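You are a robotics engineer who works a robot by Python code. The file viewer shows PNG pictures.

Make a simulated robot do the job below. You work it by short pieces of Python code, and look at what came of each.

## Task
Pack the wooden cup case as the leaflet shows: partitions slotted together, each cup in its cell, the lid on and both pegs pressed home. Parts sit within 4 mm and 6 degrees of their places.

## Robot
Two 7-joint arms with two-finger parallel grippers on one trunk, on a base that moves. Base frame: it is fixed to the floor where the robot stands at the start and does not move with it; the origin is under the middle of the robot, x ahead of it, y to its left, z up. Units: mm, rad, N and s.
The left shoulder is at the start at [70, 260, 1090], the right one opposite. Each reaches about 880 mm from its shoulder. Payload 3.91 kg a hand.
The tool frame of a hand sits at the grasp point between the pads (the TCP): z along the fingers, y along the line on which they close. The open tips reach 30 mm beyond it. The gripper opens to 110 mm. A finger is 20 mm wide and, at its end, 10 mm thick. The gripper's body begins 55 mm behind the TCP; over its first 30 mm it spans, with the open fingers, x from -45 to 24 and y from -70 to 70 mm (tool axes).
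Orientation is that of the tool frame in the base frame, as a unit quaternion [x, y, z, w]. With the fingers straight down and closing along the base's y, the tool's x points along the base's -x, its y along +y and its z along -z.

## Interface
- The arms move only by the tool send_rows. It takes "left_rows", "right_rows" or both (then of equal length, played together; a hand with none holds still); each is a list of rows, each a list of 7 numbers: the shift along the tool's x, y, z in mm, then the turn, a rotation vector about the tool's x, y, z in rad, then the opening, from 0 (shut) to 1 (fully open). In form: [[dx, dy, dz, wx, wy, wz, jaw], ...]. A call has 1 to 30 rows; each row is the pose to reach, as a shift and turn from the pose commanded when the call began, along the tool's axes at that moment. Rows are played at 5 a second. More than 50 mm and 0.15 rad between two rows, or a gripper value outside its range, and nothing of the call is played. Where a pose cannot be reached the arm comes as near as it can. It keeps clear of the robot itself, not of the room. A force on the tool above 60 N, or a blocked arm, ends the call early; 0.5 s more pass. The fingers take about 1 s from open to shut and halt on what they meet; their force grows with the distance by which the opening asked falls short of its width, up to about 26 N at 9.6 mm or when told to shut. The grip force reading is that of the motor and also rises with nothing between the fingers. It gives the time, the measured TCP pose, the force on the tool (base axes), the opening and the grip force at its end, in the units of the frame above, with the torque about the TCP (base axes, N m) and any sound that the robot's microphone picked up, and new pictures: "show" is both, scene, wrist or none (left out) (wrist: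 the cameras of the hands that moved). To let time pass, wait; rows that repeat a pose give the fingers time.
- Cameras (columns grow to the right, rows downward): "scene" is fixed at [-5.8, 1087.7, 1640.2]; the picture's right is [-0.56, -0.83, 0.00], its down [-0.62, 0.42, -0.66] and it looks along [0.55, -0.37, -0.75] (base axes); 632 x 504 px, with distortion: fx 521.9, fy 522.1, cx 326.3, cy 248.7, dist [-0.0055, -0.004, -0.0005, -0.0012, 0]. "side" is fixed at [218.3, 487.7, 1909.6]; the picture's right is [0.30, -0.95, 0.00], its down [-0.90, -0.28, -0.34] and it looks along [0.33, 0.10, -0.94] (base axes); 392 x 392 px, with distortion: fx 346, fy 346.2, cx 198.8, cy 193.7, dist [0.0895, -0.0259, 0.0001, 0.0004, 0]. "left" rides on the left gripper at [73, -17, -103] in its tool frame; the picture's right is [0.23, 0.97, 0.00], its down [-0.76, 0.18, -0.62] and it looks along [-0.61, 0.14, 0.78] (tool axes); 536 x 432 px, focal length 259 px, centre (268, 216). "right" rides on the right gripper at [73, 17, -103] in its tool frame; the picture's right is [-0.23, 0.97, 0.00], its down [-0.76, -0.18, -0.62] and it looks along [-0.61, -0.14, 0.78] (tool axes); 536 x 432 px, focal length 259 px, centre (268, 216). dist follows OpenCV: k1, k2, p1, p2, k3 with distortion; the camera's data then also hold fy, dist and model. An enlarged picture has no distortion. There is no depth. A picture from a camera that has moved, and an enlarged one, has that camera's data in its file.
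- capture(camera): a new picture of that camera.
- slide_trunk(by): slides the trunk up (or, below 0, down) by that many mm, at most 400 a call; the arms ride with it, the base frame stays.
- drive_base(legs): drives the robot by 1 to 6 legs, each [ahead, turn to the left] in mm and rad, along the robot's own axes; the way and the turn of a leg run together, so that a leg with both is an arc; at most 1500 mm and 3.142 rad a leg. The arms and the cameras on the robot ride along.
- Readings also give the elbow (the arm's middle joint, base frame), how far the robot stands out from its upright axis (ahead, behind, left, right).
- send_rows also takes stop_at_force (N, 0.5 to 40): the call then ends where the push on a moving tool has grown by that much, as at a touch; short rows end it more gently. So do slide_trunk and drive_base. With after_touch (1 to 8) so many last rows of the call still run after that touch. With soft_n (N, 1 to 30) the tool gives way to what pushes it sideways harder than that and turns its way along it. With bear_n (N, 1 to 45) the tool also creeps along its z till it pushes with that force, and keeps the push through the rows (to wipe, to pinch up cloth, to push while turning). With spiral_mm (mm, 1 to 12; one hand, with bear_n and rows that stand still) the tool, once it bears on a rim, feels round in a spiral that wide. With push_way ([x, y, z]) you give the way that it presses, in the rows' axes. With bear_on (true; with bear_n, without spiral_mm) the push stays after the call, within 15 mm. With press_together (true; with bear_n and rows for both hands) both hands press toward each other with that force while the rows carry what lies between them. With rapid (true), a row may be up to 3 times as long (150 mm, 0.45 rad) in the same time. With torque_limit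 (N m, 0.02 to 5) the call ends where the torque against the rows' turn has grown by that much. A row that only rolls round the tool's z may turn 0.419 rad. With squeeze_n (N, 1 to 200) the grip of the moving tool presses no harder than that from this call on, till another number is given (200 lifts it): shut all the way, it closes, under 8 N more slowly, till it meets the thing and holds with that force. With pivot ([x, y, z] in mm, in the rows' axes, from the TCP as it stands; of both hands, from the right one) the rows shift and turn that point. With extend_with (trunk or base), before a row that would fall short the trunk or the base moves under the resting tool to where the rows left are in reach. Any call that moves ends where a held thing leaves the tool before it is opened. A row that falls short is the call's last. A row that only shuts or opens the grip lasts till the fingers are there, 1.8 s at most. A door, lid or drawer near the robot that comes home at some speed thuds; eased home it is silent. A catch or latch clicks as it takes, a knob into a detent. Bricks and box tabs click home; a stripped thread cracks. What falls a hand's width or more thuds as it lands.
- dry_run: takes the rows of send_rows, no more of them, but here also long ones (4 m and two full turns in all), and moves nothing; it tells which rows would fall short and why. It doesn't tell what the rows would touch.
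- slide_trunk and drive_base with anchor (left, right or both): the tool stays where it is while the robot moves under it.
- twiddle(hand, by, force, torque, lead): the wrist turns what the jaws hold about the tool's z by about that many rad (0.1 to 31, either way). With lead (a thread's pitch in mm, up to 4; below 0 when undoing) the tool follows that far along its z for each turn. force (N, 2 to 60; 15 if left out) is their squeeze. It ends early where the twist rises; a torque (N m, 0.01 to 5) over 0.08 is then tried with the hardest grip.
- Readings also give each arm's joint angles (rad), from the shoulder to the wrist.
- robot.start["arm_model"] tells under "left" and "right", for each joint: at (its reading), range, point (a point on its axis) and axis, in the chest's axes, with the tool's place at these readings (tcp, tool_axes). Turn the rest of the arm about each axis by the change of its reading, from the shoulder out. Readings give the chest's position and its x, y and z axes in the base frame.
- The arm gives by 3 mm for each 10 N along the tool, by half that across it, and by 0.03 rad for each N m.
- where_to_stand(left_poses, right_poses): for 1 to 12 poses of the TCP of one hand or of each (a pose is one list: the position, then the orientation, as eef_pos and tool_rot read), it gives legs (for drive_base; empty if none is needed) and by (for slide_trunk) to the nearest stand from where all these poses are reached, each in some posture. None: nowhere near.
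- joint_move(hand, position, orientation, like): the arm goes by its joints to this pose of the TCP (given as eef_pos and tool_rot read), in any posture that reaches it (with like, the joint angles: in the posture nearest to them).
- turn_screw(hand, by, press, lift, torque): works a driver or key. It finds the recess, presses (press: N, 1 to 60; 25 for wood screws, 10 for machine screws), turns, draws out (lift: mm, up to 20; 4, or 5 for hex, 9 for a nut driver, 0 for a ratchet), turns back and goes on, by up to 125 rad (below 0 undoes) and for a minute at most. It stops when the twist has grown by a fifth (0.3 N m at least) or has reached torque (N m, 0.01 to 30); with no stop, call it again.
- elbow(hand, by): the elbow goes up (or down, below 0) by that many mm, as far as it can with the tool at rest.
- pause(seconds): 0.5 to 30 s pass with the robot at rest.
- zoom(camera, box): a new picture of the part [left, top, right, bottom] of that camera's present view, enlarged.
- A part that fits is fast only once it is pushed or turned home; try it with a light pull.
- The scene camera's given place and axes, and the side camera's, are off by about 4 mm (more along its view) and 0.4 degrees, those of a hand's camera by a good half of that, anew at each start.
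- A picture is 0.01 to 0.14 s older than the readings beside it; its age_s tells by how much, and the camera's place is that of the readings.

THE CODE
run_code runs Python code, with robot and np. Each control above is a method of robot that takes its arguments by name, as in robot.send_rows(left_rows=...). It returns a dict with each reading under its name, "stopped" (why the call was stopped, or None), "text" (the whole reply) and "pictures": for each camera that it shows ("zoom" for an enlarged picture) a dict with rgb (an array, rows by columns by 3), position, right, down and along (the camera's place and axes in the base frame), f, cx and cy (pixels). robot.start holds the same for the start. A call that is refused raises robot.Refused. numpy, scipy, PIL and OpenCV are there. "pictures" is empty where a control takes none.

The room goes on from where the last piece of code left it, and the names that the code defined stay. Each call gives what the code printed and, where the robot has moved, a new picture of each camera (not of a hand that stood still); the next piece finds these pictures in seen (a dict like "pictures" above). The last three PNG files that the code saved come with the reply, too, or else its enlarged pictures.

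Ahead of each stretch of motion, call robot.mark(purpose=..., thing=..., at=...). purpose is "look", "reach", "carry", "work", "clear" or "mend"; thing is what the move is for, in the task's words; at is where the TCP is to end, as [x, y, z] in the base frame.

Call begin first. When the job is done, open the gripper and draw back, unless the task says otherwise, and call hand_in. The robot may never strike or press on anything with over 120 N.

Request:
begin()

```text
The code runs in /workdir/runs/start0.
clock: 0.0
left_eef_pos: [375.7, 432.2, 1096.4]
left_tool_rot: [0.0, 1.0, 0.001, 0.0]
left_force: [-0.1, 0.0, -0.3]
left_ft_torque: [0.01, 0.02, 0.01]
left_gripper_width: 110.1
left_finger_force: 0.0
left_joint angles: [-0.089, 2.407, 0.34, 2.077, -1.222, 0.792, 2.416]
left_elbow: [125.4, 506.8, 1376.5]
right_eef_pos: [452.5, 78.3, 1133.2]
right_tool_rot: [0.0, 1.0, 0.0, 0.0]
right_force: [0.0, -1.0, -0.4]
right_ft_torque: [-0.02, -0.01, 0.01]
right_gripper_width: 109.7
right_finger_force: 0.1
right_joint angles: [2.594, -0.255, -2.08, 1.354, -0.942, 1.121, -2.991]
right_elbow: [270.2, -137.8, 1387.3]
trunk travel left (down, up): [-600.0, 340.0]
robot x, y, heading: [-0.1, 1.5, 0.0]
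stands out: [497.0, 284.0, 589.0, 329.0]
chest position: [5.6, -0.3, 1089.6]
chest axes: [[1.0, 0.0, -0.0043], [0.0, 1.0, -0.0002], [0.0043, 0.0002, 1.0]]
at 0 s; pictures: scene, right, left, side
```

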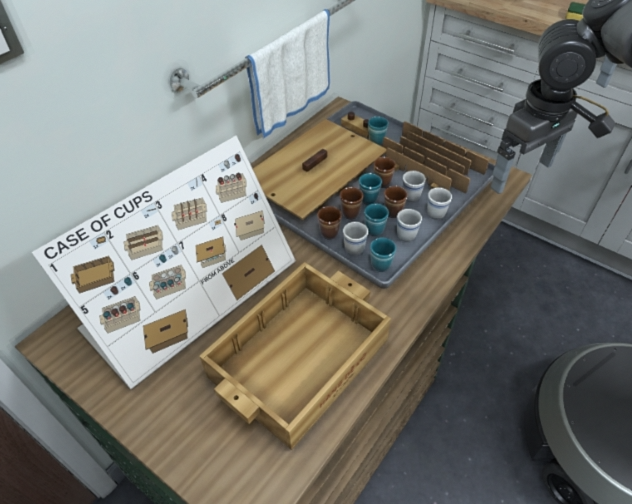

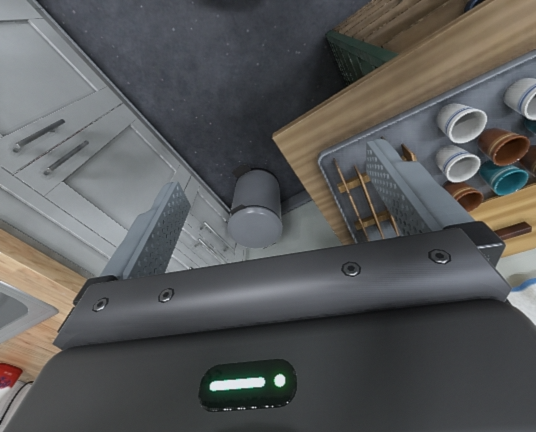

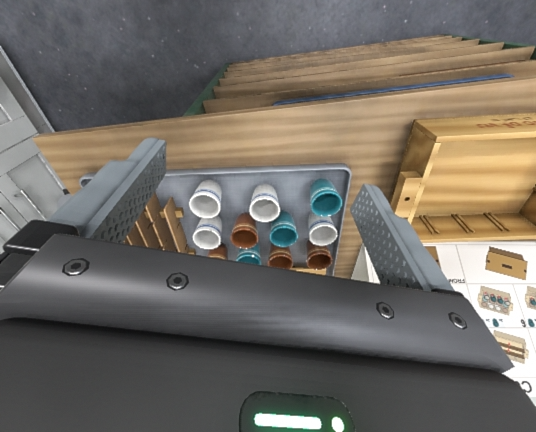

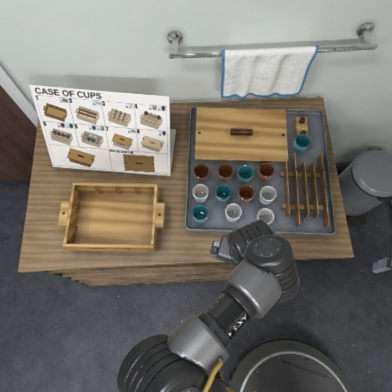

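```python
from PIL import Image
print(robot.start.keys())
def save(p,n):
    Image.fromarray(np.asarray(p['rgb']).astype('uint8')).save(n)
def zm(cam,box,n=None):
    r=robot.zoom(camera=cam,box=box)
    p=r['pictures']['zoom']
    if n: save(p,n)
    return p
z1=zm('scene',[20,120,310,400],'a.png')
z2=zm('side',[25,80,180,185],'b.png')
z3=zm('side',[180,95,345,245],'c.png')
print({k:(v if k!='rgb' else v.shape) for k,v in z1.items()})
print(robot.start['arm_model'])
```

```text
dict_keys(['stopped', 'text', 'clock', 'left_eef_pos', 'left_tool_rot', 'left_force', 'left_ft_torque', 'left_gripper_width', 'left_finger_force', 'left_joint angles', 'left_elbow', 'right_eef_pos', 'right_tool_rot', 'right_force', 'right_ft_torque', 'right_gripper_width', 'right_finger_force', 'right_joint angles', 'right_elbow', 'trunk travel left (down, up)', 'robot x, y, heading', 'stands out', 'chest position', 'chest axes', 'pictures', 'arm_model'])
{'position': array([  -5.8, 1087.7, 1640.2]), 'right': array([-0.5601, -0.8284,  0.    ]), 'down': array([-0.6192,  0.4187, -0.6642]), 'along': array([ 0.5503, -0.3721, -0.7475]), 'f': 939.1, 'cx': 592.5, 'cy': 231.4, 'age_s': 0.09, 'rgb': (504, 632, 3)}
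{'left': {'at': [-0.08954, 2.40751, 0.33982, 2.07607, -1.22208, 0.7922, 2.41588], 'range': [[-1.15192, 2.96706], [-0.40143, 2.56563], [-2.56563, 2.56563], [0.03491, 2.51327], [-1.46608, 1.46608], [-2.00713, 2.00713], [-3.00197, 3.00197]], 'point': [[65.3, 187.5, -0.4], [65.3, 259.9, -0.4], [72.5, 335.9, 83.6], [118.9, 505.6, 284.0], [322.5, 394.6, 252.0], [364.2, 431.3, 197.9], [364.7, 431.3, 142.9]], 'axis': [[0.0, -1.0, -0.0002], [0.9964, 0.0, -0.0851], [-0.0632, -0.6697, -0.7399], [0.2784, 0.7001, -0.6575], [-0.5193, -0.4662, -0.7163], [-0.6642, 0.7476, -0.005], [-0.0081, -0.0005, 1.0]], 'slides': [False, False, False, False, False, False, False], 'tcp': [365.8, 431.3, 7.9], 'tool_axes': [[-1.0, -0.0008, -0.0081], [-0.0008, 1.0, 0.0004], [0.0081, 0.0005, -1.0]]}, 'right': {'at': [2.59391, -0.25499, -2.08113, 1.3549, -0.94283, 1.12033, -2.99237], 'range': [[-1.15192, 2.96706], [-0.40143, 2.56563], [-2.56563, 2.56563], [0.03491, 2.51327], [-1.46608, 1.46608], [-2.00713, 2.00713], [-3.00197, 3.00197]], 'point': [[65.3, -188.1, -0.5], [65.3, -260.4, -0.5], [122.1, -231.8, 93.5], [264.0, -138.8, 299.3], [371.0, 67.1, 268.6], [440.3, 77.5, 235.3], [440.7, 77.5, 180.3]], 'axis': [[0.0, -1.0, -0.0002], [0.856, 0.0001, -0.5171], [0.5003, 0.2521, 0.8283], [-0.8106, 0.4726, 0.3458], [0.4235, 0.0653, 0.9035], [-0.1489, 0.9888, -0.0016], [0.0077, -0.0005, -1.0]], 'slides': [False, False, False, False, False, False, False], 'tcp': [441.8, 77.4, 45.3], 'tool_axes': [[-1.0, -0.0002, -0.0077], [-0.0002, 1.0, -0.0005], [0.0077, -0.0005, -1.0]]}}
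at 0 s; pictures: a.png, b.png, c.png
```

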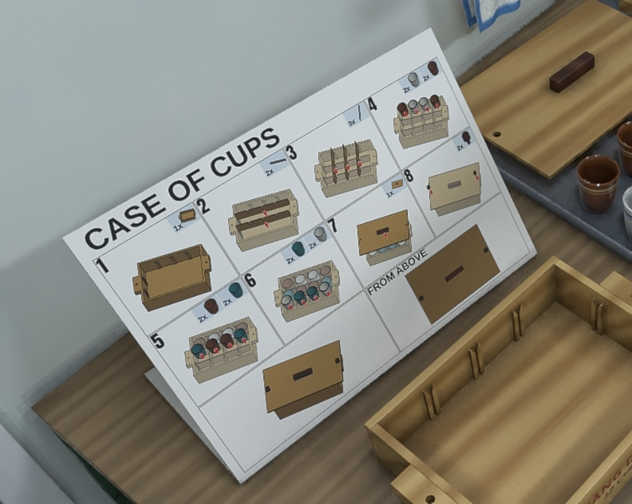

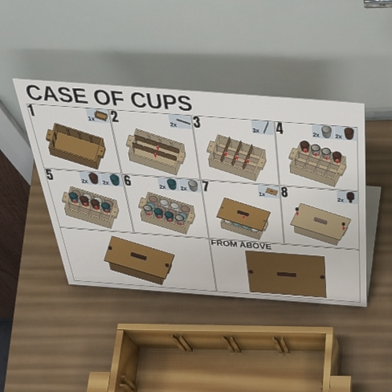

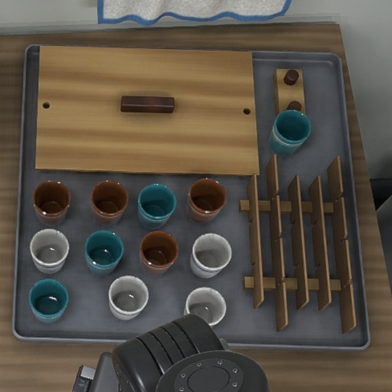

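```python
z=zm('scene',[60,195,170,305],'a.png')
z=zm('scene',[155,140,265,240],'b.png')
z=zm('scene',[85,240,205,345],'c.png')
```

```text
at 0 s; pictures: a.png, b.png, c.png
```

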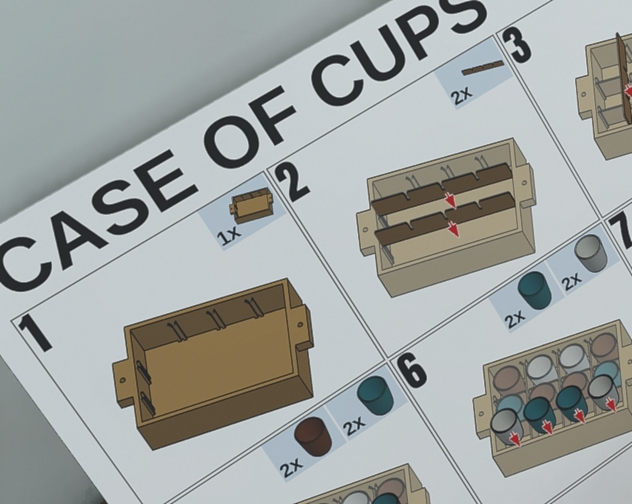

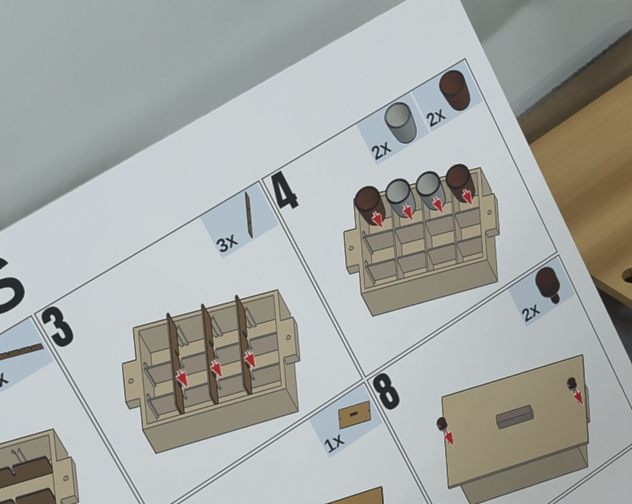

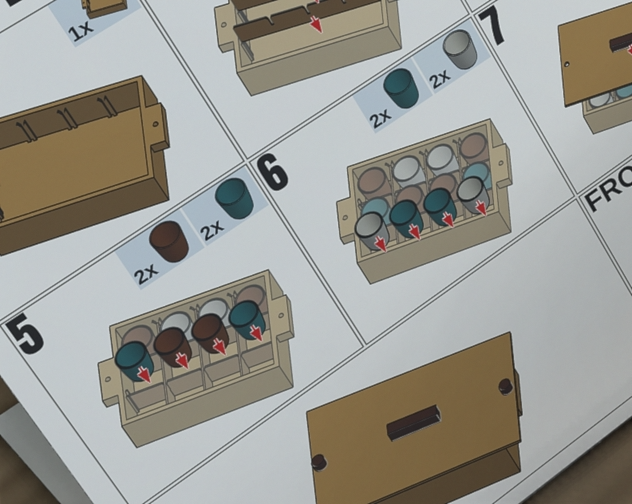

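```python
z=zm('scene',[190,255,400,455],'a.png')
z=zm('scene',[370,105,500,210],'b.png')
z=zm('scene',[320,95,410,165],'c.png')
```

```text
at 0 s; pictures: a.png, b.png, c.png
```

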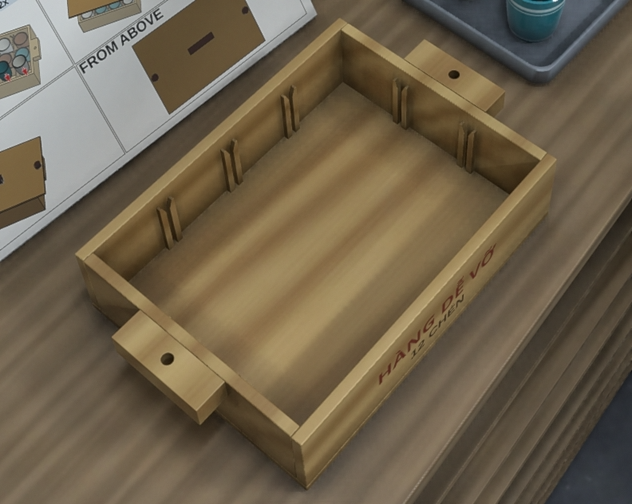

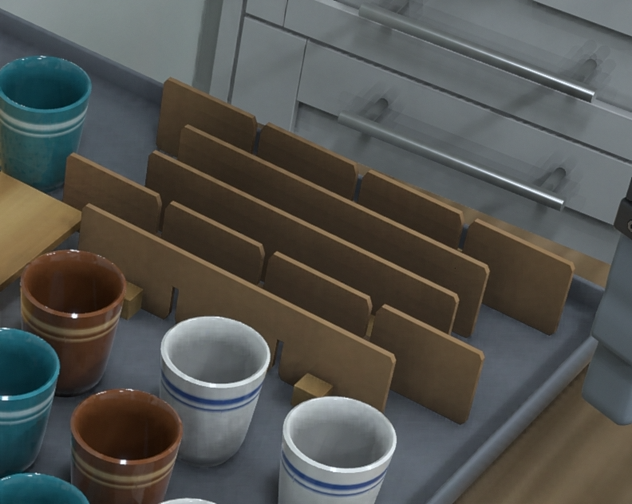

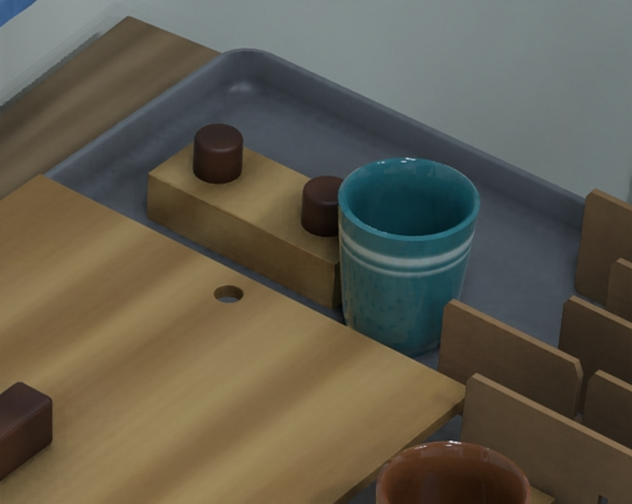

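```python
z=zm('side',[52,160,172,270],'a.png')
z=zm('side',[265,150,345,235],'b.png')
z=zm('side',[270,100,335,165],'c.png')
```

```text
at 0 s; pictures: a.png, b.png, c.png
```

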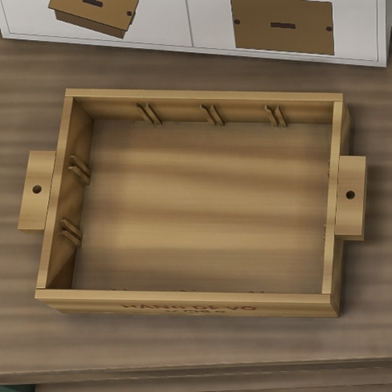

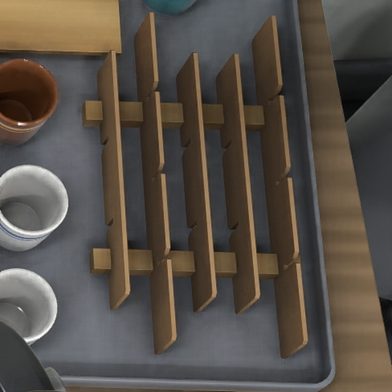

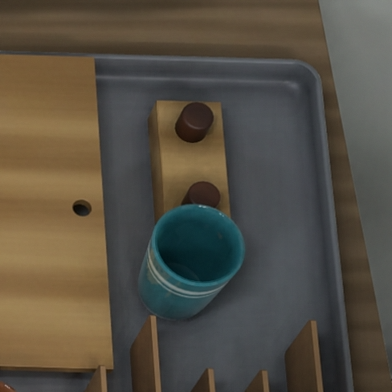

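```python
import cv2, pickle
from scipy.spatial.transform import Rotation as Rot
from scipy.optimize import least_squares
np.set_printoptions(precision=2,suppress=True,linewidth=150)
def Rc(p): return np.array([p['right'],p['down'],p['along']],float)
def ray(p,u,v):
    if 'dist' in p and p['dist'] is not None and np.any(p['dist']):
        K=np.array([[p['f'],0,p['cx']],[0,p.get('fy',p['f']),p['cy']],[0,0,1]])
        x,y=cv2.undistortPoints(np.array([[[u,v]]],float),K,np.array(p['dist'],float))[0,0]
    else:
        x=(u-p['cx'])/p['f'];y=(v-p['cy'])/p.get('fy',p['f'])
    d=Rc(p).T@np.array([x,y,1.]);return np.array(p['position'],float),d/np.linalg.norm(d)
def proj(p,X):
    X=np.asarray(X,float);c=(X-np.array(p['position']))@Rc(p).T
    return np.stack([p['cx']+p['f']*c[...,0]/c[...,2],p['cy']+p.get('fy',p['f'])*c[...,1]/c[...,2]],-1)
def tri(*obs):
    A=np.zeros((3,3));b=np.zeros(3);rs=[ray(*o) for o in obs]
    for o,d in rs:
        M=np.eye(3)-np.outer(d,d);A+=M;b+=M@o
    X=np.linalg.solve(A,b)
    return X,[round(float(np.linalg.norm(np.cross(X-o,d))),1) for o,d in rs]
def onz(p,u,v,z):
    o,d=ray(p,u,v);return o+d*(z-o[2])/d[2]
P0=robot.start['pictures']
for k,p in P0.items(): print(k,{a:(b if a!='rgb' else b.shape) for a,b in p.items()})
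Z={}
Z['sc_case']=zm('scene',[190,255,400,455])
Z['si_case']=zm('side',[52,160,172,270])
Z['l_case']=zm('left',[380,100,536,250],'a.png')
Z['l_cups']=zm('left',[170,150,360,290],'b.png')
Z['r_rack']=zm('right',[300,90,536,260],'c.png')
s=Z['sc_case'];t=Z['si_case']
for n,a,b in [('holeL',(167,358),(37,189)),('holeR',(454,74),(350.5,195)),('farL',(76,256),(66,89)),('farR',(340,18),(343,93)),('nearR',(556,159),(331,303)),('nearL',(302,445),(35,298))]:
    print(n,tri((s,*a),(t,*b)))
```

```text
scene {'position': array([  -5.8, 1087.7, 1640.2]), 'right': array([-0.56, -0.83,  0.  ]), 'down': array([-0.62,  0.42, -0.66]), 'along': array([ 0.55, -0.37, -0.75]), 'f': 521.9, 'cx': 326.3, 'cy': 248.7, 'fy': 522.1, 'dist': array([-0.01, -0.  , -0.  , -0.  ,  0.  ]), 'model': 'radial', 'age_s': 0.09, 'rgb': (504, 632, 3)}
right {'position': array([ 377.8,   95.7, 1235.7]), 'right': array([ 0.23,  0.97, -0.  ]), 'down': array([ 0.76, -0.18,  0.62]), 'along': array([ 0.61, -0.14, -0.78]), 'f': 259.4, 'cx': 268.0, 'cy': 216.0, 'age_s': 0.022, 'rgb': (432, 536, 3)}
left {'position': array([ 301.7,  415.4, 1199. ]), 'right': array([-0.23,  0.97,  0.  ]), 'down': array([0.76, 0.18, 0.62]), 'along': array([ 0.61,  0.14, -0.78]), 'f': 259.4, 'cx': 268.0, 'cy': 216.0, 'age_s': 0.05, 'rgb': (432, 536, 3)}
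side {'position': array([ 218.3,  487.7, 1909.6]), 'right': array([ 0.3 , -0.95,  0.  ]), 'down': array([-0.9 , -0.28, -0.34]), 'along': array([ 0.33,  0.1 , -0.94]), 'f': 346.0, 'cx': 198.8, 'cy': 193.7, 'fy': 346.2, 'dist': array([ 0.09, -0.03,  0.  ,  0.  ,  0.  ]), 'model': 'radial', 'age_s': 0.072, 'rgb': (392, 392, 3)}
holeL (array([395.59, 994.41, 842.08]), [0.1, 0.1])
holeR (array([481.76, 703.23, 839.66]), [0.5, 0.5])
farL (array([ 499.27, 1011.6 ,  840.36]), [0.9, 0.9])
farR (array([578.79, 745.9 , 840.  ]), [1.1, 1.1])
nearR (array([377.79, 685.71, 836.6 ]), [0.1, 0.1])
nearL (array([297.96, 951.52, 840.25]), [0.0, 0.0])
at 0 s; pictures: a.png, b.png, c.png
```

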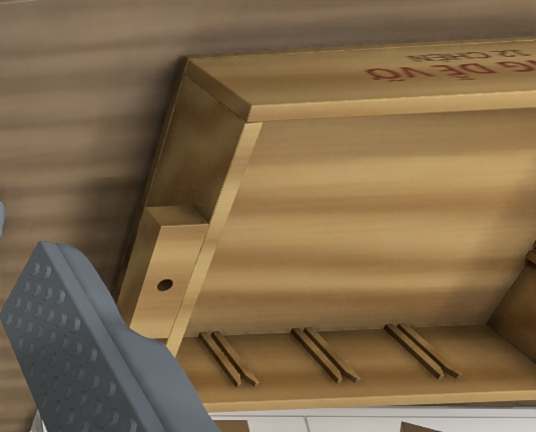

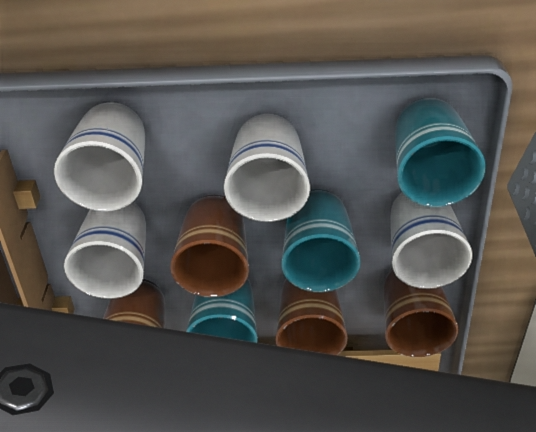

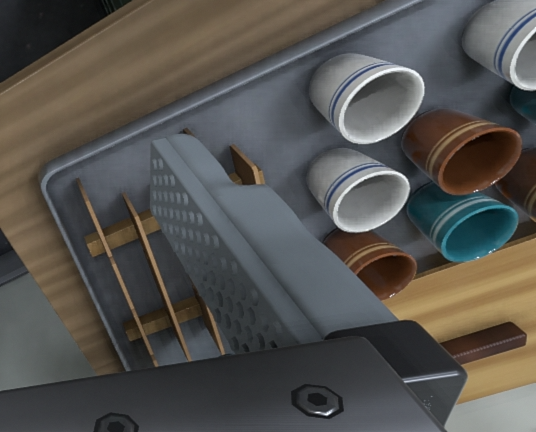

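```python
Z['sc_rack']=zm('scene',[370,105,500,210])
Z['si_rack']=zm('side',[265,150,345,235])
Z['sc_peg']=zm('scene',[320,95,410,165])
Z['si_peg']=zm('side',[270,100,335,165])
Z['sc_cups']=zm('scene',[305,145,465,280],'a.png')
Z['si_cups']=zm('side',[185,145,285,235],'b.png')
Z['sc_lid']=zm('scene',[245,105,395,225],'c.png')
Z['si_lid']=zm('side',[185,85,295,180])
```

```text
at 0 s; pictures: a.png, b.png, c.png
```

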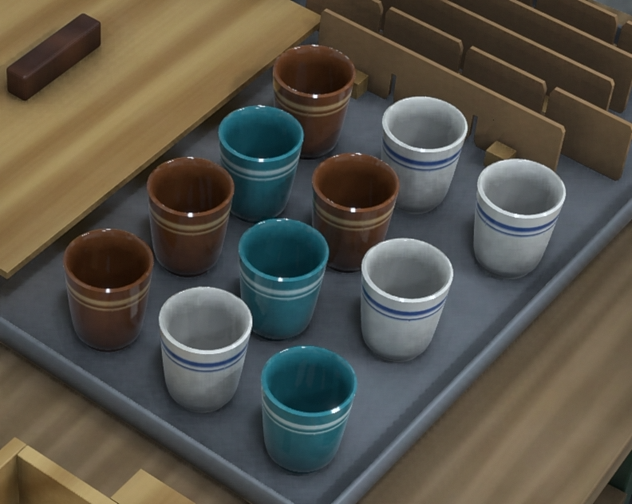

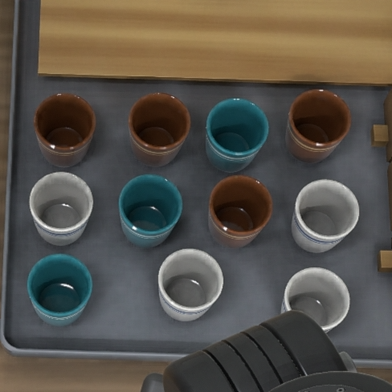

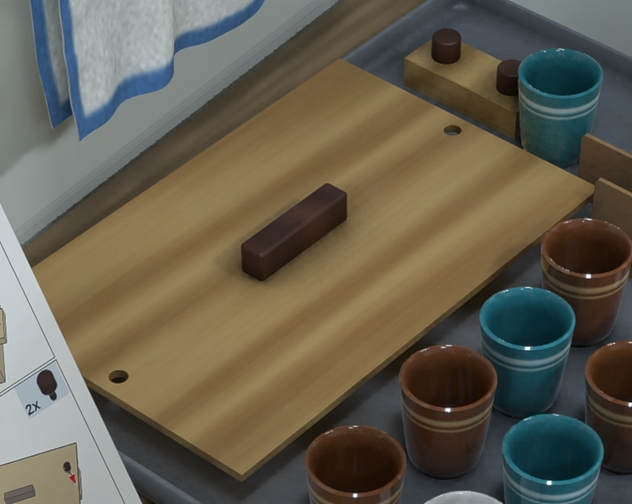

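```python
s=Z['sc_cups'];t=Z['si_cups']
cups0={'b1':((108.5,257),(65,122)),'b2':((191,185),(160,120)),'t1':((261,134),(237,128)),'b3':((314,70),(319,118)),
'w1':((205.5,318),(61.5,203)),'t2':((283.5,249),(150.5,205)),'b4':((355.5,181),(240,205)),'w2':((424,124),(326.5,209)),
't3':((309,379),(60,285)),'w3':((407,269),(191,279)),'w4':((520.5,188),(316,298))}
C0={}
for k,(a,b) in cups0.items():
    X,e=tri((s,*a),(t,*b));C0[k]=X;print(k,X,e)
s=Z['sc_peg'];t=Z['si_peg']
X,e=tri((s,409,198),(t,198,244));C0['t4']=X;print('t4',X,e)
print('peg1',tri((s,218,139),(t,197,117)))
print('peg2',tri((s,326,191),(t,204,194)))
print('lidhole',tri((s,228,293),(t,82,208)))
s=Z['sc_rack'];t=Z['si_rack']
for n,a,b in [('A far',(88,205),(114,51)),('A near',(393,352),(129,291)),('B far',(72,154),(152,12)),('B near',(483,351),(174,338)),
  ('C far',(152,151),(196,53)),('C near',(457,293),(214,294)),('D far',(186,125),(237,54)),('D near',(488,265),(258,296)),('E far',(171,78),(274,16)),('E near',(573,262),(305,342))]:
    print(n,tri((s,*a),(t,*b)))
save(Z['si_lid'],'a.png')
# diameters
s=Z['sc_cups']
print(np.linalg.norm(onz(s,261,379,C0['t3'][2])-onz(s,357,379,C0['t3'][2])))
z=zm('scene',[240,100,400,230]);
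```

```text
b1 [671.4  621.4  830.99] [0.2, 0.2]
b2 [697.56 543.4  829.37] [1.4, 1.4]
t1 [711.35 478.35 828.48] [0.8, 0.8]
b3 [740.63 413.23 830.55] [1.0, 1.0]
w1 [600.31 602.21 829.15] [0.1, 0.1]
t2 [621.19 529.87 828.32] [0.5, 0.5]
b4 [643.13 457.64 829.62] [0.9, 0.9]
w2 [661.86 386.93 828.26] [1.3, 1.3]
t3 [530.94 581.6  828.16] [0.5, 0.5]
w3 [568.31 479.4  827.46] [1.1, 1.1]
w4 [583.26 376.64 827.96] [1.3, 1.3]
t4 [885.81 320.47 830.64] [1.9, 1.9]
peg1 (array([986.39, 335.14, 805.92]), [1.5, 1.5])
peg2 (array([935.93, 319.99, 804.87]), [1.9, 1.9])
lidhole (array([907.72, 387.04, 800.86]), [1.4, 1.4])
A far (array([802.06, 353.43, 814.71]), [1.6, 1.6])
A near (array([621.23, 302.36, 815.96]), [0.9, 0.9])
B far (array([842.06, 333.06, 815.2 ]), [1.9, 1.9])
B near (array([596.75, 264.62, 816.01]), [1.2, 1.2])
C far (array([819.61, 294.46, 814.45]), [1.1, 1.1])
C near (array([636.57, 244.35, 816.85]), [1.3, 1.3])
D far (array([826.92, 264.97, 815.63]), [1.7, 1.7])
D near (array([644.9 , 214.02, 815.83]), [1.4, 1.4])
E far (array([865.39, 244.44, 816.68]), [2.3, 2.3])
E near (array([621.47, 176.26, 816.34]), [1.3, 1.3])
53.717056670751
at 0 s; pictures: a.png
```

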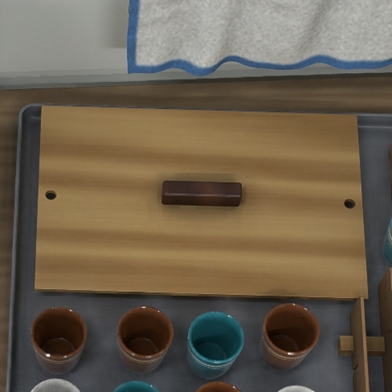

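```python
Z['sc_tab']=zm('scene',[250,150,632,504],'a.png')
Z['si_tab']=zm('side',[0,150,392,392],'b.png')
Z['l_tab']=zm('left',[150,0,536,200],'c.png')
S=P0['scene'];T=P0['side']
print('corner near right',tri((S,531,175),(T,354,258),(P0['right'],273,135)))
print('case bottom',tri((Z['sc_case'],308,489),(Z['si_case'],50,313)))
print('case bottom nearR',tri((Z['sc_case'],550,210),(Z['si_case'],337,319),(Z['l_case'],184,57)))
print('case top nearR',tri((Z['sc_case'],556,159),(Z['si_case'],331,303),(Z['l_case'],250,105)))
print('hole R',tri((Z['sc_case'],454,74),(Z['si_case'],350.5,195),(Z['l_case'],165.5,285)))
```

```text
corner near right (array([559.59,  62.66, 754.97]), [0.2, 1.7, 1.6])
case bottom (array([292.3 , 954.45, 785.64]), [0.6, 0.6])
case bottom nearR (array([379.45, 684.63, 764.75]), [2.3, 5.2, 6.2])
case top nearR (array([380.74, 685.18, 834.95]), [2.2, 2.7, 4.6])
hole R (array([485.3 , 702.19, 838.59]), [2.9, 3.2, 5.7])
at 0 s; pictures: a.png, b.png, c.png
```

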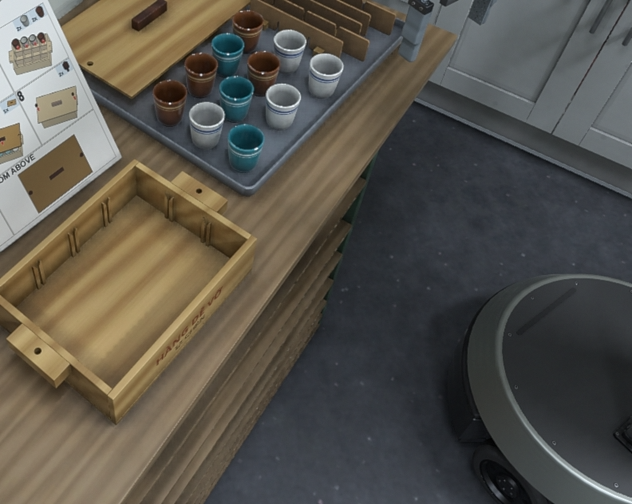

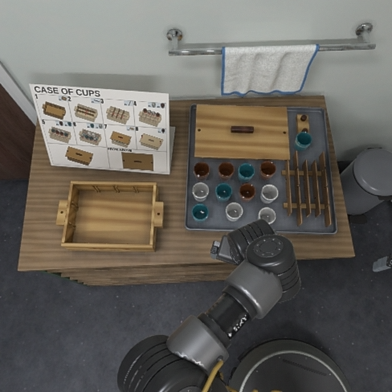

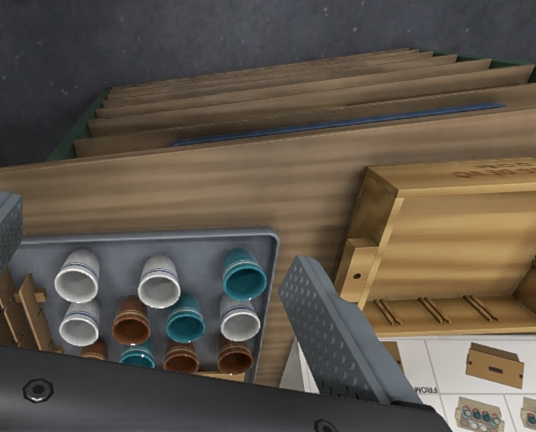

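```python
TH=np.radians(16.5)
e1=np.array([np.cos(TH),np.sin(TH),0]);e2=np.array([-np.sin(TH),np.cos(TH),0]);ez=np.array([0,0,1.])
def al(X): X=np.asarray(X);return np.array([X@e1,X@e2,X[2]])
def W(a,l,z): return a*e1+l*e2+z*ez
for u,v in [(18,271),(354,258),(200,263),(324,97)]: print('top',al(onz(T,u,v,760)))
L=Z['l_tab']
for u,v in [(108,88),(415,48)]: print('bottom z0',al(onz(L,u,v,0)),al(onz(L,u,v,100)))
for u,v in [(0,168),(536,108)]: print('edge',al(onz(L,u,v,760)))
print('bottom sc',al(onz(Z['sc_tab'],322,322,0)),al(onz(Z['sc_tab'],208,503,0)))
print('bottom tri',al(tri((Z['sc_tab'],322,322),(L,108,88))[0]),tri((Z['sc_tab'],322,322),(L,108,88))[1])
print('base ring',al(onz(T,300,340,250)),onz(T,300,340,250))
for k,X in C0.items(): print(k,al(X))
def Rdown(yaw,tilt=0.):
    # tool down; yaw=0: closing along base y, camera toward -x. tilt>0 leans the fingers forward (away from the camera side)
    R0=np.array([[-1,0,0],[0,1,0],[0,0,-1.]])
    return Rot.from_euler('z',yaw).as_matrix()@Rot.from_euler('y',-tilt).as_matrix()@R0
def pose(X,R): return [*map(float,X),*map(float,Rot.from_matrix(R).as_quat())]
print(Rdown(0,0.3)[:,2])
poses=[pose([986,335,815],Rdown(TH)),pose([743,210,830],Rdown(TH)),pose([395,994,870],Rdown(TH)),pose([438,848,830],Rdown(TH+np.pi/2)),pose([438,848,830],Rdown(TH))]
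for h in ('left','right'):
    r=robot.where_to_stand(**{h+'_poses':poses});print(h,r['text'])
```

```text
top [491.43 986.48 760.  ]
top [552.15 -95.34 760.  ]
top [523.07 404.96 760.  ]
top [1170.75  -62.08  760.  ]
bottom z0 [568.55 141.99   0.  ] [555.1  156.22 100.  ]
bottom z0 [521.16 994.65   0.  ] [511.66 937.77 100.  ]
edge [542.42 107.24 760.  ]
edge [511.56 715.02 760.  ]
bottom sc [558.15 134.24   0.  ] [523.91 637.78   0.  ]
bottom tri [560.66 144.47  18.63] [5.3, 5.3]
base ring [282.73 -35.19 250.  ] [281.08  46.56 250.  ]
b1 [820.24 405.12 830.99]
b2 [823.17 322.91 829.37]
t1 [817.91 256.62 828.48]
b3 [827.49 185.86 830.55]
w1 [746.63 406.92 829.15]
t2 [746.1  331.62 828.32]
b4 [746.62 256.14 829.62]
w2 [744.5  183.02 828.26]
t3 [674.26 406.86 828.16]
w3 [681.07 298.25 827.46]
w4 [666.21 195.47 827.96]
t4 [940.35  55.69 830.64]
[ 0.3   0.   -0.96]
left legs: [[0.0, 0.588], [270.4, 0.0], [0.0, -1.112]]
by: 0.0
right legs: [[0.0, 1.107], [335.4, 0.0], [0.0, 0.464]]
by: 0.0
at 0 s; pictures: scene, side
```

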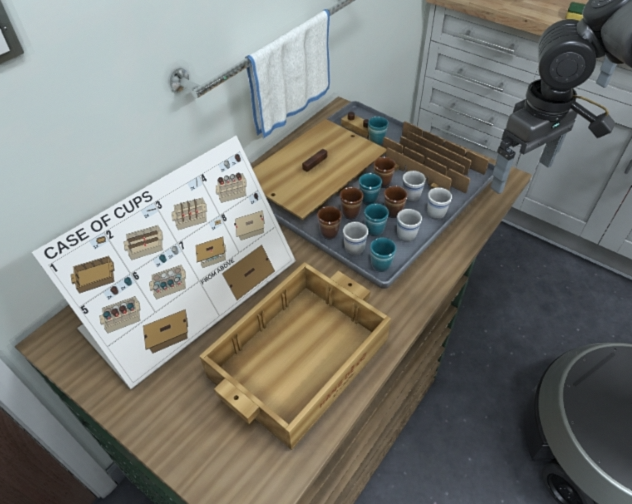

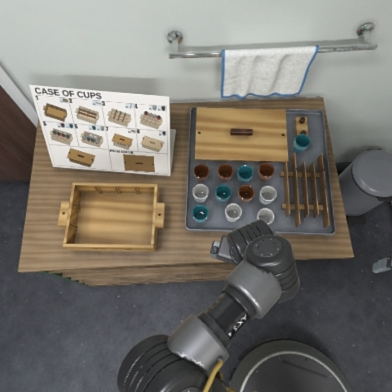

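```python
Z['sc_ribR']=zm('scene',[295,262,375,326],'a.png')
Z['sc_ribF']=zm('scene',[215,285,305,360],'b.png')
Z['l_rib']=zm('left',[405,190,505,260],'c.png')
AM=robot.start['arm_model']
def fk(h,q):
    m=AM[h];R=np.eye(3);t=np.zeros(3);pts=[];axs=[]
    for i in range(7):
        ax=np.array(m['axis'][i]);ax=ax/np.linalg.norm(ax);p=np.array(m['point'][i])
        pts.append(R@p+t);axs.append(R@ax)
        Ri=Rot.from_rotvec(ax*(q[i]-m['at'][i])).as_matrix()
        t=R@(p-Ri@p)+t;R=R@Ri
    return R@np.array(m['tcp'])+t,R@np.array(m['tool_axes']).T,np.array(pts),np.array(axs)
def ik(h,X,R,q0,margin=0.1,w=1.0):
    rg=np.array(AM[h]['range']);lo=rg[:,0]+margin;hi=rg[:,1]-margin
    q0=np.clip(q0,lo+1e-3,hi-1e-3)
    def f(q):
        x,r,_,_=fk(h,q);return np.r_[x-X,300*Rot.from_matrix(r@R.T).as_rotvec(),w*(q-q0)]
    s=least_squares(f,q0,bounds=(lo,hi),max_nfev=60);return s.x,np.linalg.norm(s.fun[:6])
print(fk('left',AM['left']['at'])[:2])
```

```text
(array([365.8, 431.3,   7.9]), array([[-1.  , -0.  ,  0.01],
       [-0.  ,  1.  ,  0.  ],
       [-0.01,  0.  , -1.  ]]))
at 0 s; pictures: a.png, b.png, c.png
```

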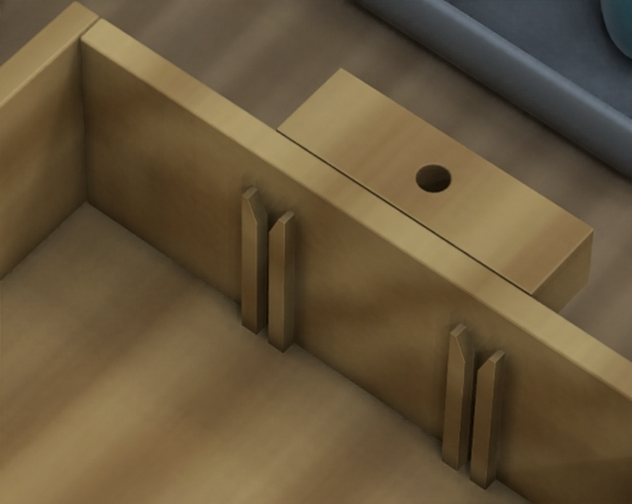

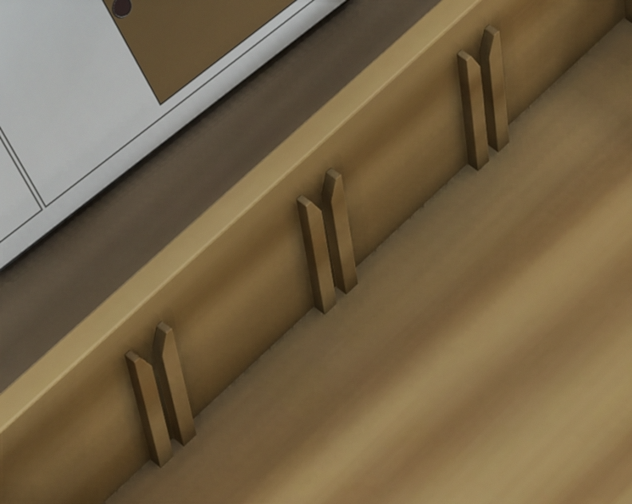

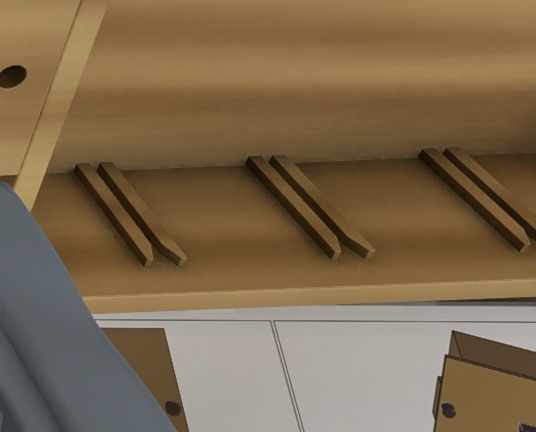

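```python
def reach(h,stand,X,R,q0=None,chest_z=1090):
    a,l,hd=stand;B=W(a,l,0);Rb=Rot.from_euler('z',TH+hd).as_matrix()
    c=B+Rb@np.array([5.6,0,0])+ez*chest_z
    Xl=Rb.T@(X-c);Rl=Rb.T@R
    if q0 is None:q0=np.array(AM[h]['at'])
    q,e=ik(h,Xl,Rl,q0,w=0.5)
    return q,e
tests={'peg':(W(1041,41,815),0),'pegup':(W(1041,41,880),0),'E':(W(772,-10,830),0),'Eup':(W(772,-10,930),0),'lid':(W(981,265,840),-np.pi/2),'lid+':(W(981,265,840),np.pi/2),
'case-':(W(662,689,830),-np.pi/2),'case+':(W(662,689,830),np.pi/2),'case0':(W(662,689,830),0),'holeL':(W(662,841,860),0),'nearL':(W(598,785,840),0),'t3':(W(674,407,840),0)}
for stand in [(200,100,-0.7),(200,150,-0.7),(200,100,-0.5),(205,150,-0.9)]:
  for cz in (1090,1000):
    print(stand,cz)
    out=[]
    for k,(X,y) in tests.items():
        q,e=reach('left',stand,X,Rdown(TH+y),chest_z=cz);out.append(f'{k}:{e:.0f}')
    print('  ',' '.join(out))
```

```text
(200, 100, -0.7) 1090
   peg:90 pegup:70 E:129 Eup:99 lid:0 lid+:206 case-:0 case+:33 case0:0 holeL:0 nearL:0 t3:7
(200, 100, -0.7) 1000
   peg:66 pegup:66 E:100 Eup:96 lid:0 lid+:171 case-:0 case+:36 case0:0 holeL:0 nearL:0 t3:12
(200, 150, -0.7) 1090
   peg:118 pegup:97 E:149 Eup:116 lid:0 lid+:233 case-:0 case+:67 case0:0 holeL:0 nearL:0 t3:26
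(200, 150, -0.7) 1000
   peg:93 pegup:91 E:119 Eup:114 lid:0 lid+:195 case-:0 case+:71 case0:0 holeL:0 nearL:7 t3:31
(200, 100, -0.5) 1090
   peg:173 pegup:155 E:161 Eup:135 lid:24 lid+:245 case-:0 case+:60 case0:0 holeL:0 nearL:0 t3:0
(200, 100, -0.5) 1000
   peg:150 pegup:146 E:137 Eup:127 lid:9 lid+:210 case-:0 case+:64 case0:0 holeL:0 nearL:0 t3:1
(205, 150, -0.9) 1090
   peg:52 pegup:18 E:136 Eup:116 lid:0 lid+:197 case-:0 case+:45 case0:0 holeL:0 nearL:0 t3:30
(205, 150, -0.9) 1000
   peg:16 pegup:21 E:116 Eup:104 lid:0 lid+:164 case-:48 case+:53 case0:48 holeL:0 nearL:0 t3:37
at 0 s; pictures: none, as the robot has not moved
```

```python
def reach2(h,stand,X,R,chest_z=1090):
    best=None
    q0=np.array(AM[h]['at'])
    for q in (q0,np.array([0.8,1.2,0,1.2,0,0,0.]),np.array([1.2,0.6,0.5,1.0,0.,0.5,0])):
        q=q.copy();q[6]=0
        r=reach(h,stand,X,R,q,chest_z)
        if best is None or r[1]<best[1]-0.5:best=r
        if best[1]<0.5:break
    return best
h=-np.pi/2
tests={'peg':(W(1041,41,815),h),'pegup':(W(1041,41,880),h),'E':(W(772,-10,830),2*h),'Eup':(W(772,-10,930),2*h),'lid':(W(981,265,840),h),
'case-':(W(662,689,830),h),'case2':(W(662,689,830),2*h),'holeL':(W(662,841,860),h),'nearL':(W(598,785,840),h),'t3':(W(674,407,840),h),'t4':(W(940,56,840),h)}
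for stand in [(200,100,-0.7),(205,50,-0.7),(205,0,-0.5),(205,100,-0.9)]:
  for cz in (1090,1000):
    print(stand,cz)
    out=[]
    for k,(X,y) in tests.items():
        q,e=reach2('left',stand,X,Rdown(TH+y),chest_z=cz);out.append(f'{k}:{e:.0f}')
        if cz==1090 and stand[1]==50: print('     ',k,q)
    print('  ',' '.join(out))
```

```text
(200, 100, -0.7) 1090
   peg:0 pegup:0 E:0 Eup:0 lid:0 case-:0 case2:0 holeL:0 nearL:0 t3:7 t4:0
(200, 100, -0.7) 1000
   peg:0 pegup:0 E:0 Eup:0 lid:0 case-:0 case2:0 holeL:0 nearL:0 t3:12 t4:0
(205, 50, -0.7) 1090
      peg [ 1.66  0.47 -2.47  0.45 -1.2   0.79  0.79]
      pegup [ 1.45  0.55  0.2   0.13 -1.34 -1.71 -0.1 ]
      E [ 1.79  0.81 -1.89  2.   -1.37  0.07  0.31]
      Eup [-0.83  2.47  0.78  2.05 -1.07  0.38  0.36]
      lid [-0.87  2.09  0.29  1.32 -1.02  0.47  0.88]
      case- [ 0.95  2.27 -1.82  1.44 -0.87  0.46 -0.01]
      case2 [ 0.68  2.23 -1.93  1.49 -0.47  0.56 -1.37]
      holeL [-0.85  1.12  2.47  0.52  0.01 -1.8  -2.8 ]
      nearL [ 1.07  2.24 -2.04  1.01 -0.93  0.69 -0.36]
      t3 [ 0.41  2.27 -1.29  2.36 -0.62  0.02  0.91]
      t4 [-1.05  2.41  0.52  1.47 -0.92  0.45  1.38]
   peg:0 pegup:0 E:0 Eup:0 lid:0 case-:0 case2:0 holeL:0 nearL:0 t3:0 t4:0
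(205, 50, -0.7) 1000
   peg:0 pegup:13 E:0 Eup:0 lid:0 case-:0 case2:0 holeL:0 nearL:0 t3:0 t4:0
(205, 0, -0.5) 1090
   peg:0 pegup:0 E:0 Eup:0 lid:0 case-:0 case2:0 holeL:11 nearL:0 t3:0 t4:0
(205, 0, -0.5) 1000
   peg:0 pegup:39 E:0 Eup:0 lid:0 case-:0 case2:0 holeL:10 nearL:0 t3:0 t4:0
(205, 100, -0.9) 1090
   peg:0 pegup:0 E:0 Eup:0 lid:0 case-:0 case2:0 holeL:11 nearL:0 t3:4 t4:0
(205, 100, -0.9) 1000
   peg:0 pegup:2 E:0 Eup:0 lid:0 case-:0 case2:0 holeL:5 nearL:0 t3:16 t4:0
at 0 s; pictures: none, as the robot has not moved
```

```python
def reach3(h,stand,X,R,chest_z=1090,q0=None):
    a,l,hd=stand;B=W(a,l,0);Rb=Rot.from_euler('z',TH+hd).as_matrix()
    c=B+Rb@np.array([5.6,0,0])+ez*chest_z
    Xl=Rb.T@(X-c);Rl=Rb.T@R
    rg=np.array(AM[h]['range']);mid=rg.mean(1);half=(rg[:,1]-rg[:,0])/2
    def f(q):
        x,r,_,_=fk(h,q);return np.r_[x-Xl,300*Rot.from_matrix(r@Rl.T).as_rotvec(),2*((q-mid)/half)**3]
    best=None
    for j7 in (-1.5,1.5):
        q0=np.array([2.1,0.4,-1.8,1.3,-0.9,0.6,j7])
        s=least_squares(f,q0,bounds=(rg[:,0]+0.02,rg[:,1]-0.02),max_nfev=50)
        e=np.linalg.norm(s.fun[:6])
        if best is None or e<best[1]-0.5:best=(s.x,e)
        if e<0.5:break
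    q,e=best
    return q,e,np.min(np.minimum(q-rg[:,0],rg[:,1]-q))
h=-np.pi/2
tests={'peg':(W(1041,41,830),2*h,0),'pegT':(W(1041,41,830),2*h,-0.35),'E':(W(772,-10,825),2*h,0),'Eup':(W(772,-10,930),2*h,0),'lid':(W(981,265,835),h,0),'lidup':(W(981,265,930),h,0),
'case-':(W(630,689,830),h,0),'case2':(W(662,753,830),2*h,0),'holeL':(W(662,841,870),2*h,0),'holeLT':(W(662,841,870),2*h,-0.35),'nearL':(W(598,785,850),2*h,0),'t3':(W(674,407,840),2*h,0),'t4':(W(915,56,845),h,0)}
for stand in [(200,550,0.35),(200,530,0.5),(200,480,0.5),(200,470,0.65)]:
  for cz in (1090,1150):
    out=[]
    for k,(X,y,tl) in tests.items():
        q,e,m=reach3('right',stand,X,Rdown(TH+y,tl),chest_z=cz);out.append(f'{k}:{e:.0f}/{m:.2f}')
    print(stand,cz,' '.join(out))
```

```text
(200, 550, 0.35) 1090 peg:78/0.02 pegT:11/0.02 E:2/0.02 Eup:68/0.02 lid:0/0.05 lidup:4/0.02 case-:0/0.40 case2:0/0.26 holeL:3/0.02 holeLT:9/0.02 nearL:0/0.15 t3:0/0.17 t4:0/0.02
(200, 550, 0.35) 1150 peg:77/0.02 pegT:13/0.02 E:0/0.11 Eup:30/0.02 lid:0/0.10 lidup:0/0.02 case-:0/0.39 case2:0/0.25 holeL:4/0.02 holeLT:9/0.02 nearL:0/0.14 t3:0/0.24 t4:0/0.08
(200, 530, 0.5) 1090 peg:59/0.02 pegT:0/0.19 E:0/0.57 Eup:0/0.39 lid:0/0.21 lidup:0/0.02 case-:0/0.40 case2:0/0.38 holeL:0/0.16 holeLT:0/0.07 nearL:0/0.27 t3:0/0.05 t4:0/0.02
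(200, 530, 0.5) 1150 peg:56/0.02 pegT:0/0.22 E:0/0.56 Eup:0/0.49 lid:0/0.30 lidup:0/0.14 case-:0/0.39 case2:0/0.37 holeL:0/0.16 holeLT:0/0.07 nearL:0/0.26 t3:0/0.12 t4:0/0.04
(200, 480, 0.5) 1090 peg:45/0.02 pegT:0/0.37 E:0/0.57 Eup:0/0.38 lid:0/0.23 lidup:0/0.04 case-:0/0.40 case2:0/0.27 holeL:9/0.02 holeLT:13/0.02 nearL:0/0.15 t3:0/0.11 t4:0/0.09
(200, 480, 0.5) 1150 peg:42/0.02 pegT:0/0.47 E:0/0.49 Eup:0/0.48 lid:0/0.31 lidup:0/0.17 case-:0/0.38 case2:0/0.27 holeL:10/0.02 holeLT:13/0.02 nearL:0/0.14 t3:0/0.18 t4:0/0.19
(200, 470, 0.65) 1090 peg:34/0.02 pegT:0/0.29 E:0/0.48 Eup:0/0.31 lid:0/0.17 lidup:0/0.04 case-:0/0.40 case2:0/0.38 holeL:0/0.19 holeLT:0/0.10 nearL:0/0.32 t3:5/0.02 t4:19/0.02
(200, 470, 0.65) 1150 peg:28/0.02 pegT:0/0.45 E:0/0.59 Eup:0/0.40 lid:0/0.25 lidup:0/0.13 case-:0/0.39 case2:0/0.37 holeL:0/0.19 holeLT:0/0.10 nearL:0/0.31 t3:0/0.06 t4:0/0.05
at 0 s; pictures: none, as the robot has not moved
```

```python
B=W(210,510,0);ang=np.arctan2(B[1],B[0]);print(B,ang)
robot.mark(purpose='reach',thing='long partition',at=[743.,210.,830.])
r=robot.drive_base(legs=[[0,float(ang)],[float(np.hypot(B[0],B[1])),0],[0,float(TH+0.5-ang)]])
print(r['text'])
```

```text
[ 56.5  548.64   0.  ] 1.4681686096762743
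clock: 8.8
left_eef_pos: [-21.3, 1115.5, 1094.0]
left_tool_rot: [-0.402, 0.916, 0.0, 0.0]
left_force: [0.0, -1.3, 0.9]
left_ft_torque: [0.02, -0.01, 0.04]
left_gripper_width: 110.1
left_finger_force: 0.0
left_joint angles: [-0.105, 2.412, 0.34, 2.065, -1.218, 0.792, 2.412]
left_elbow: [-241.2, 983.0, 1373.2]
right_eef_pos: [291.2, 931.0, 1132.1]
right_tool_rot: [-0.401, 0.916, -0.001, -0.001]
right_force: [-1.1, 0.4, -0.1]
right_ft_torque: [0.0, -0.03, 0.02]
right_gripper_width: 109.7
right_finger_force: 0.1
right_joint angles: [2.588, -0.26, -2.093, 1.346, -0.937, 1.126, -2.998]
right_elbow: [326.2, 650.1, 1387.7]
trunk travel left (down, up): [-600.0, 340.0]
robot x, y, heading: [42.5, 545.9, 0.826]
stands out: [496.0, 284.0, 588.0, 329.0]
chest position: [42.2, 547.2, 1089.7]
chest axes: [[0.6784, 0.7347, 0.0], [-0.7347, 0.6784, -0.0008], [-0.0006, 0.0006, 1.0]]
at 9 s; pictures: scene, right, left, side
```

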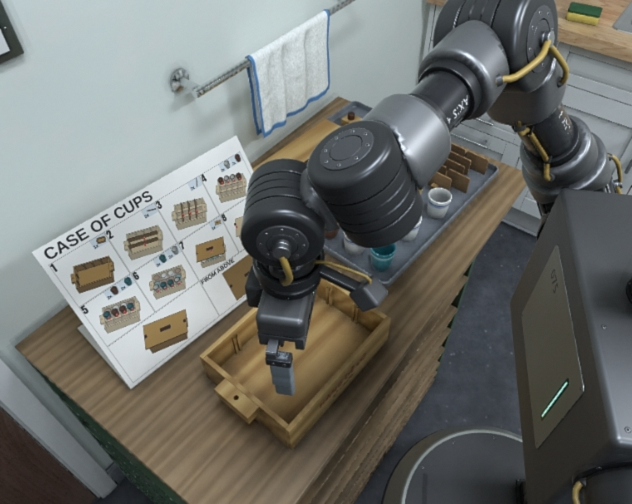

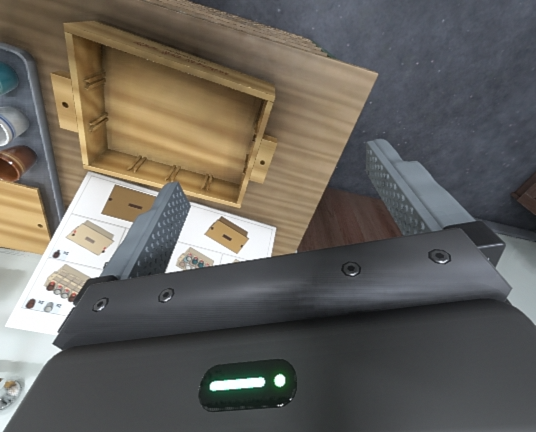

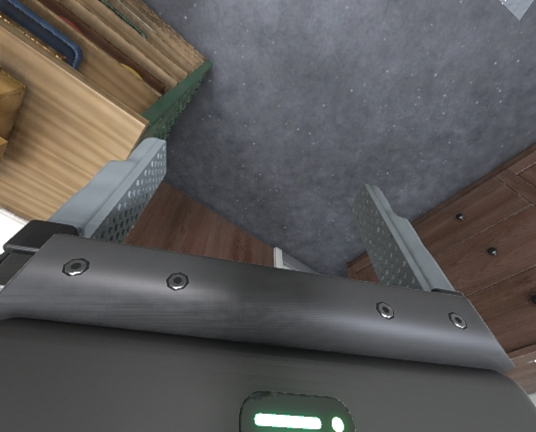

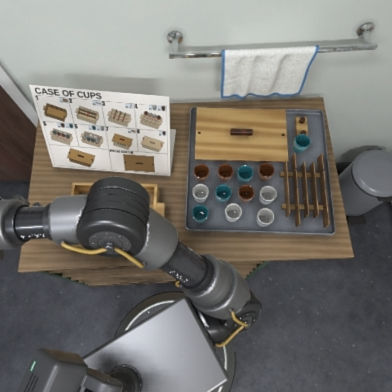

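```python
ST=r
def tcp(r,h='right'): return np.array(r[h+'_eef_pos'],float),Rot.from_quat(r[h+'_tool_rot']).as_matrix()
def zr(box,n=None):
    p=dict(zm('right',box,n));p['cam']='right';p['T']=tcp(ST);return p
print(repr(r['right_tool_rot']),repr(r['right_eef_pos']))
Z['r1_case']=zr([40,10,290,212],'a.png')
Z['r1_caseR']=zr([30,15,220,180],'b.png')
Z['r1_caseL']=zr([150,80,300,212],'c.png')
p=Z['r1_case'];X,R=p['T']
np.set_printoptions(precision=4)
print(R.T@(p['position']-X));print(Rc(p)@R);print(p['f'],p['cx'],p['cy'])
p=P0['right'];X,R=tcp(robot.start);print(R.T@(p['position']-X));print(Rc(p)@R)
np.set_printoptions(precision=2)
```

```text
[-0.401, 0.916, -0.001, -0.001] [291.2, 931.0, 1132.1]
[  72.9398   17.8667 -103.0267]
[[-0.2272  0.9737  0.0001]
 [-0.7605 -0.1774 -0.6245]
 [-0.6082 -0.142   0.7809]]
554.7 488.3 440.6
[  74.7   17.4 -102.5]
[[-0.2269  0.9739  0.0015]
 [-0.7623 -0.1766 -0.6226]
 [-0.6062 -0.1424  0.7825]]
at 9 s; pictures: a.png, b.png, c.png
```

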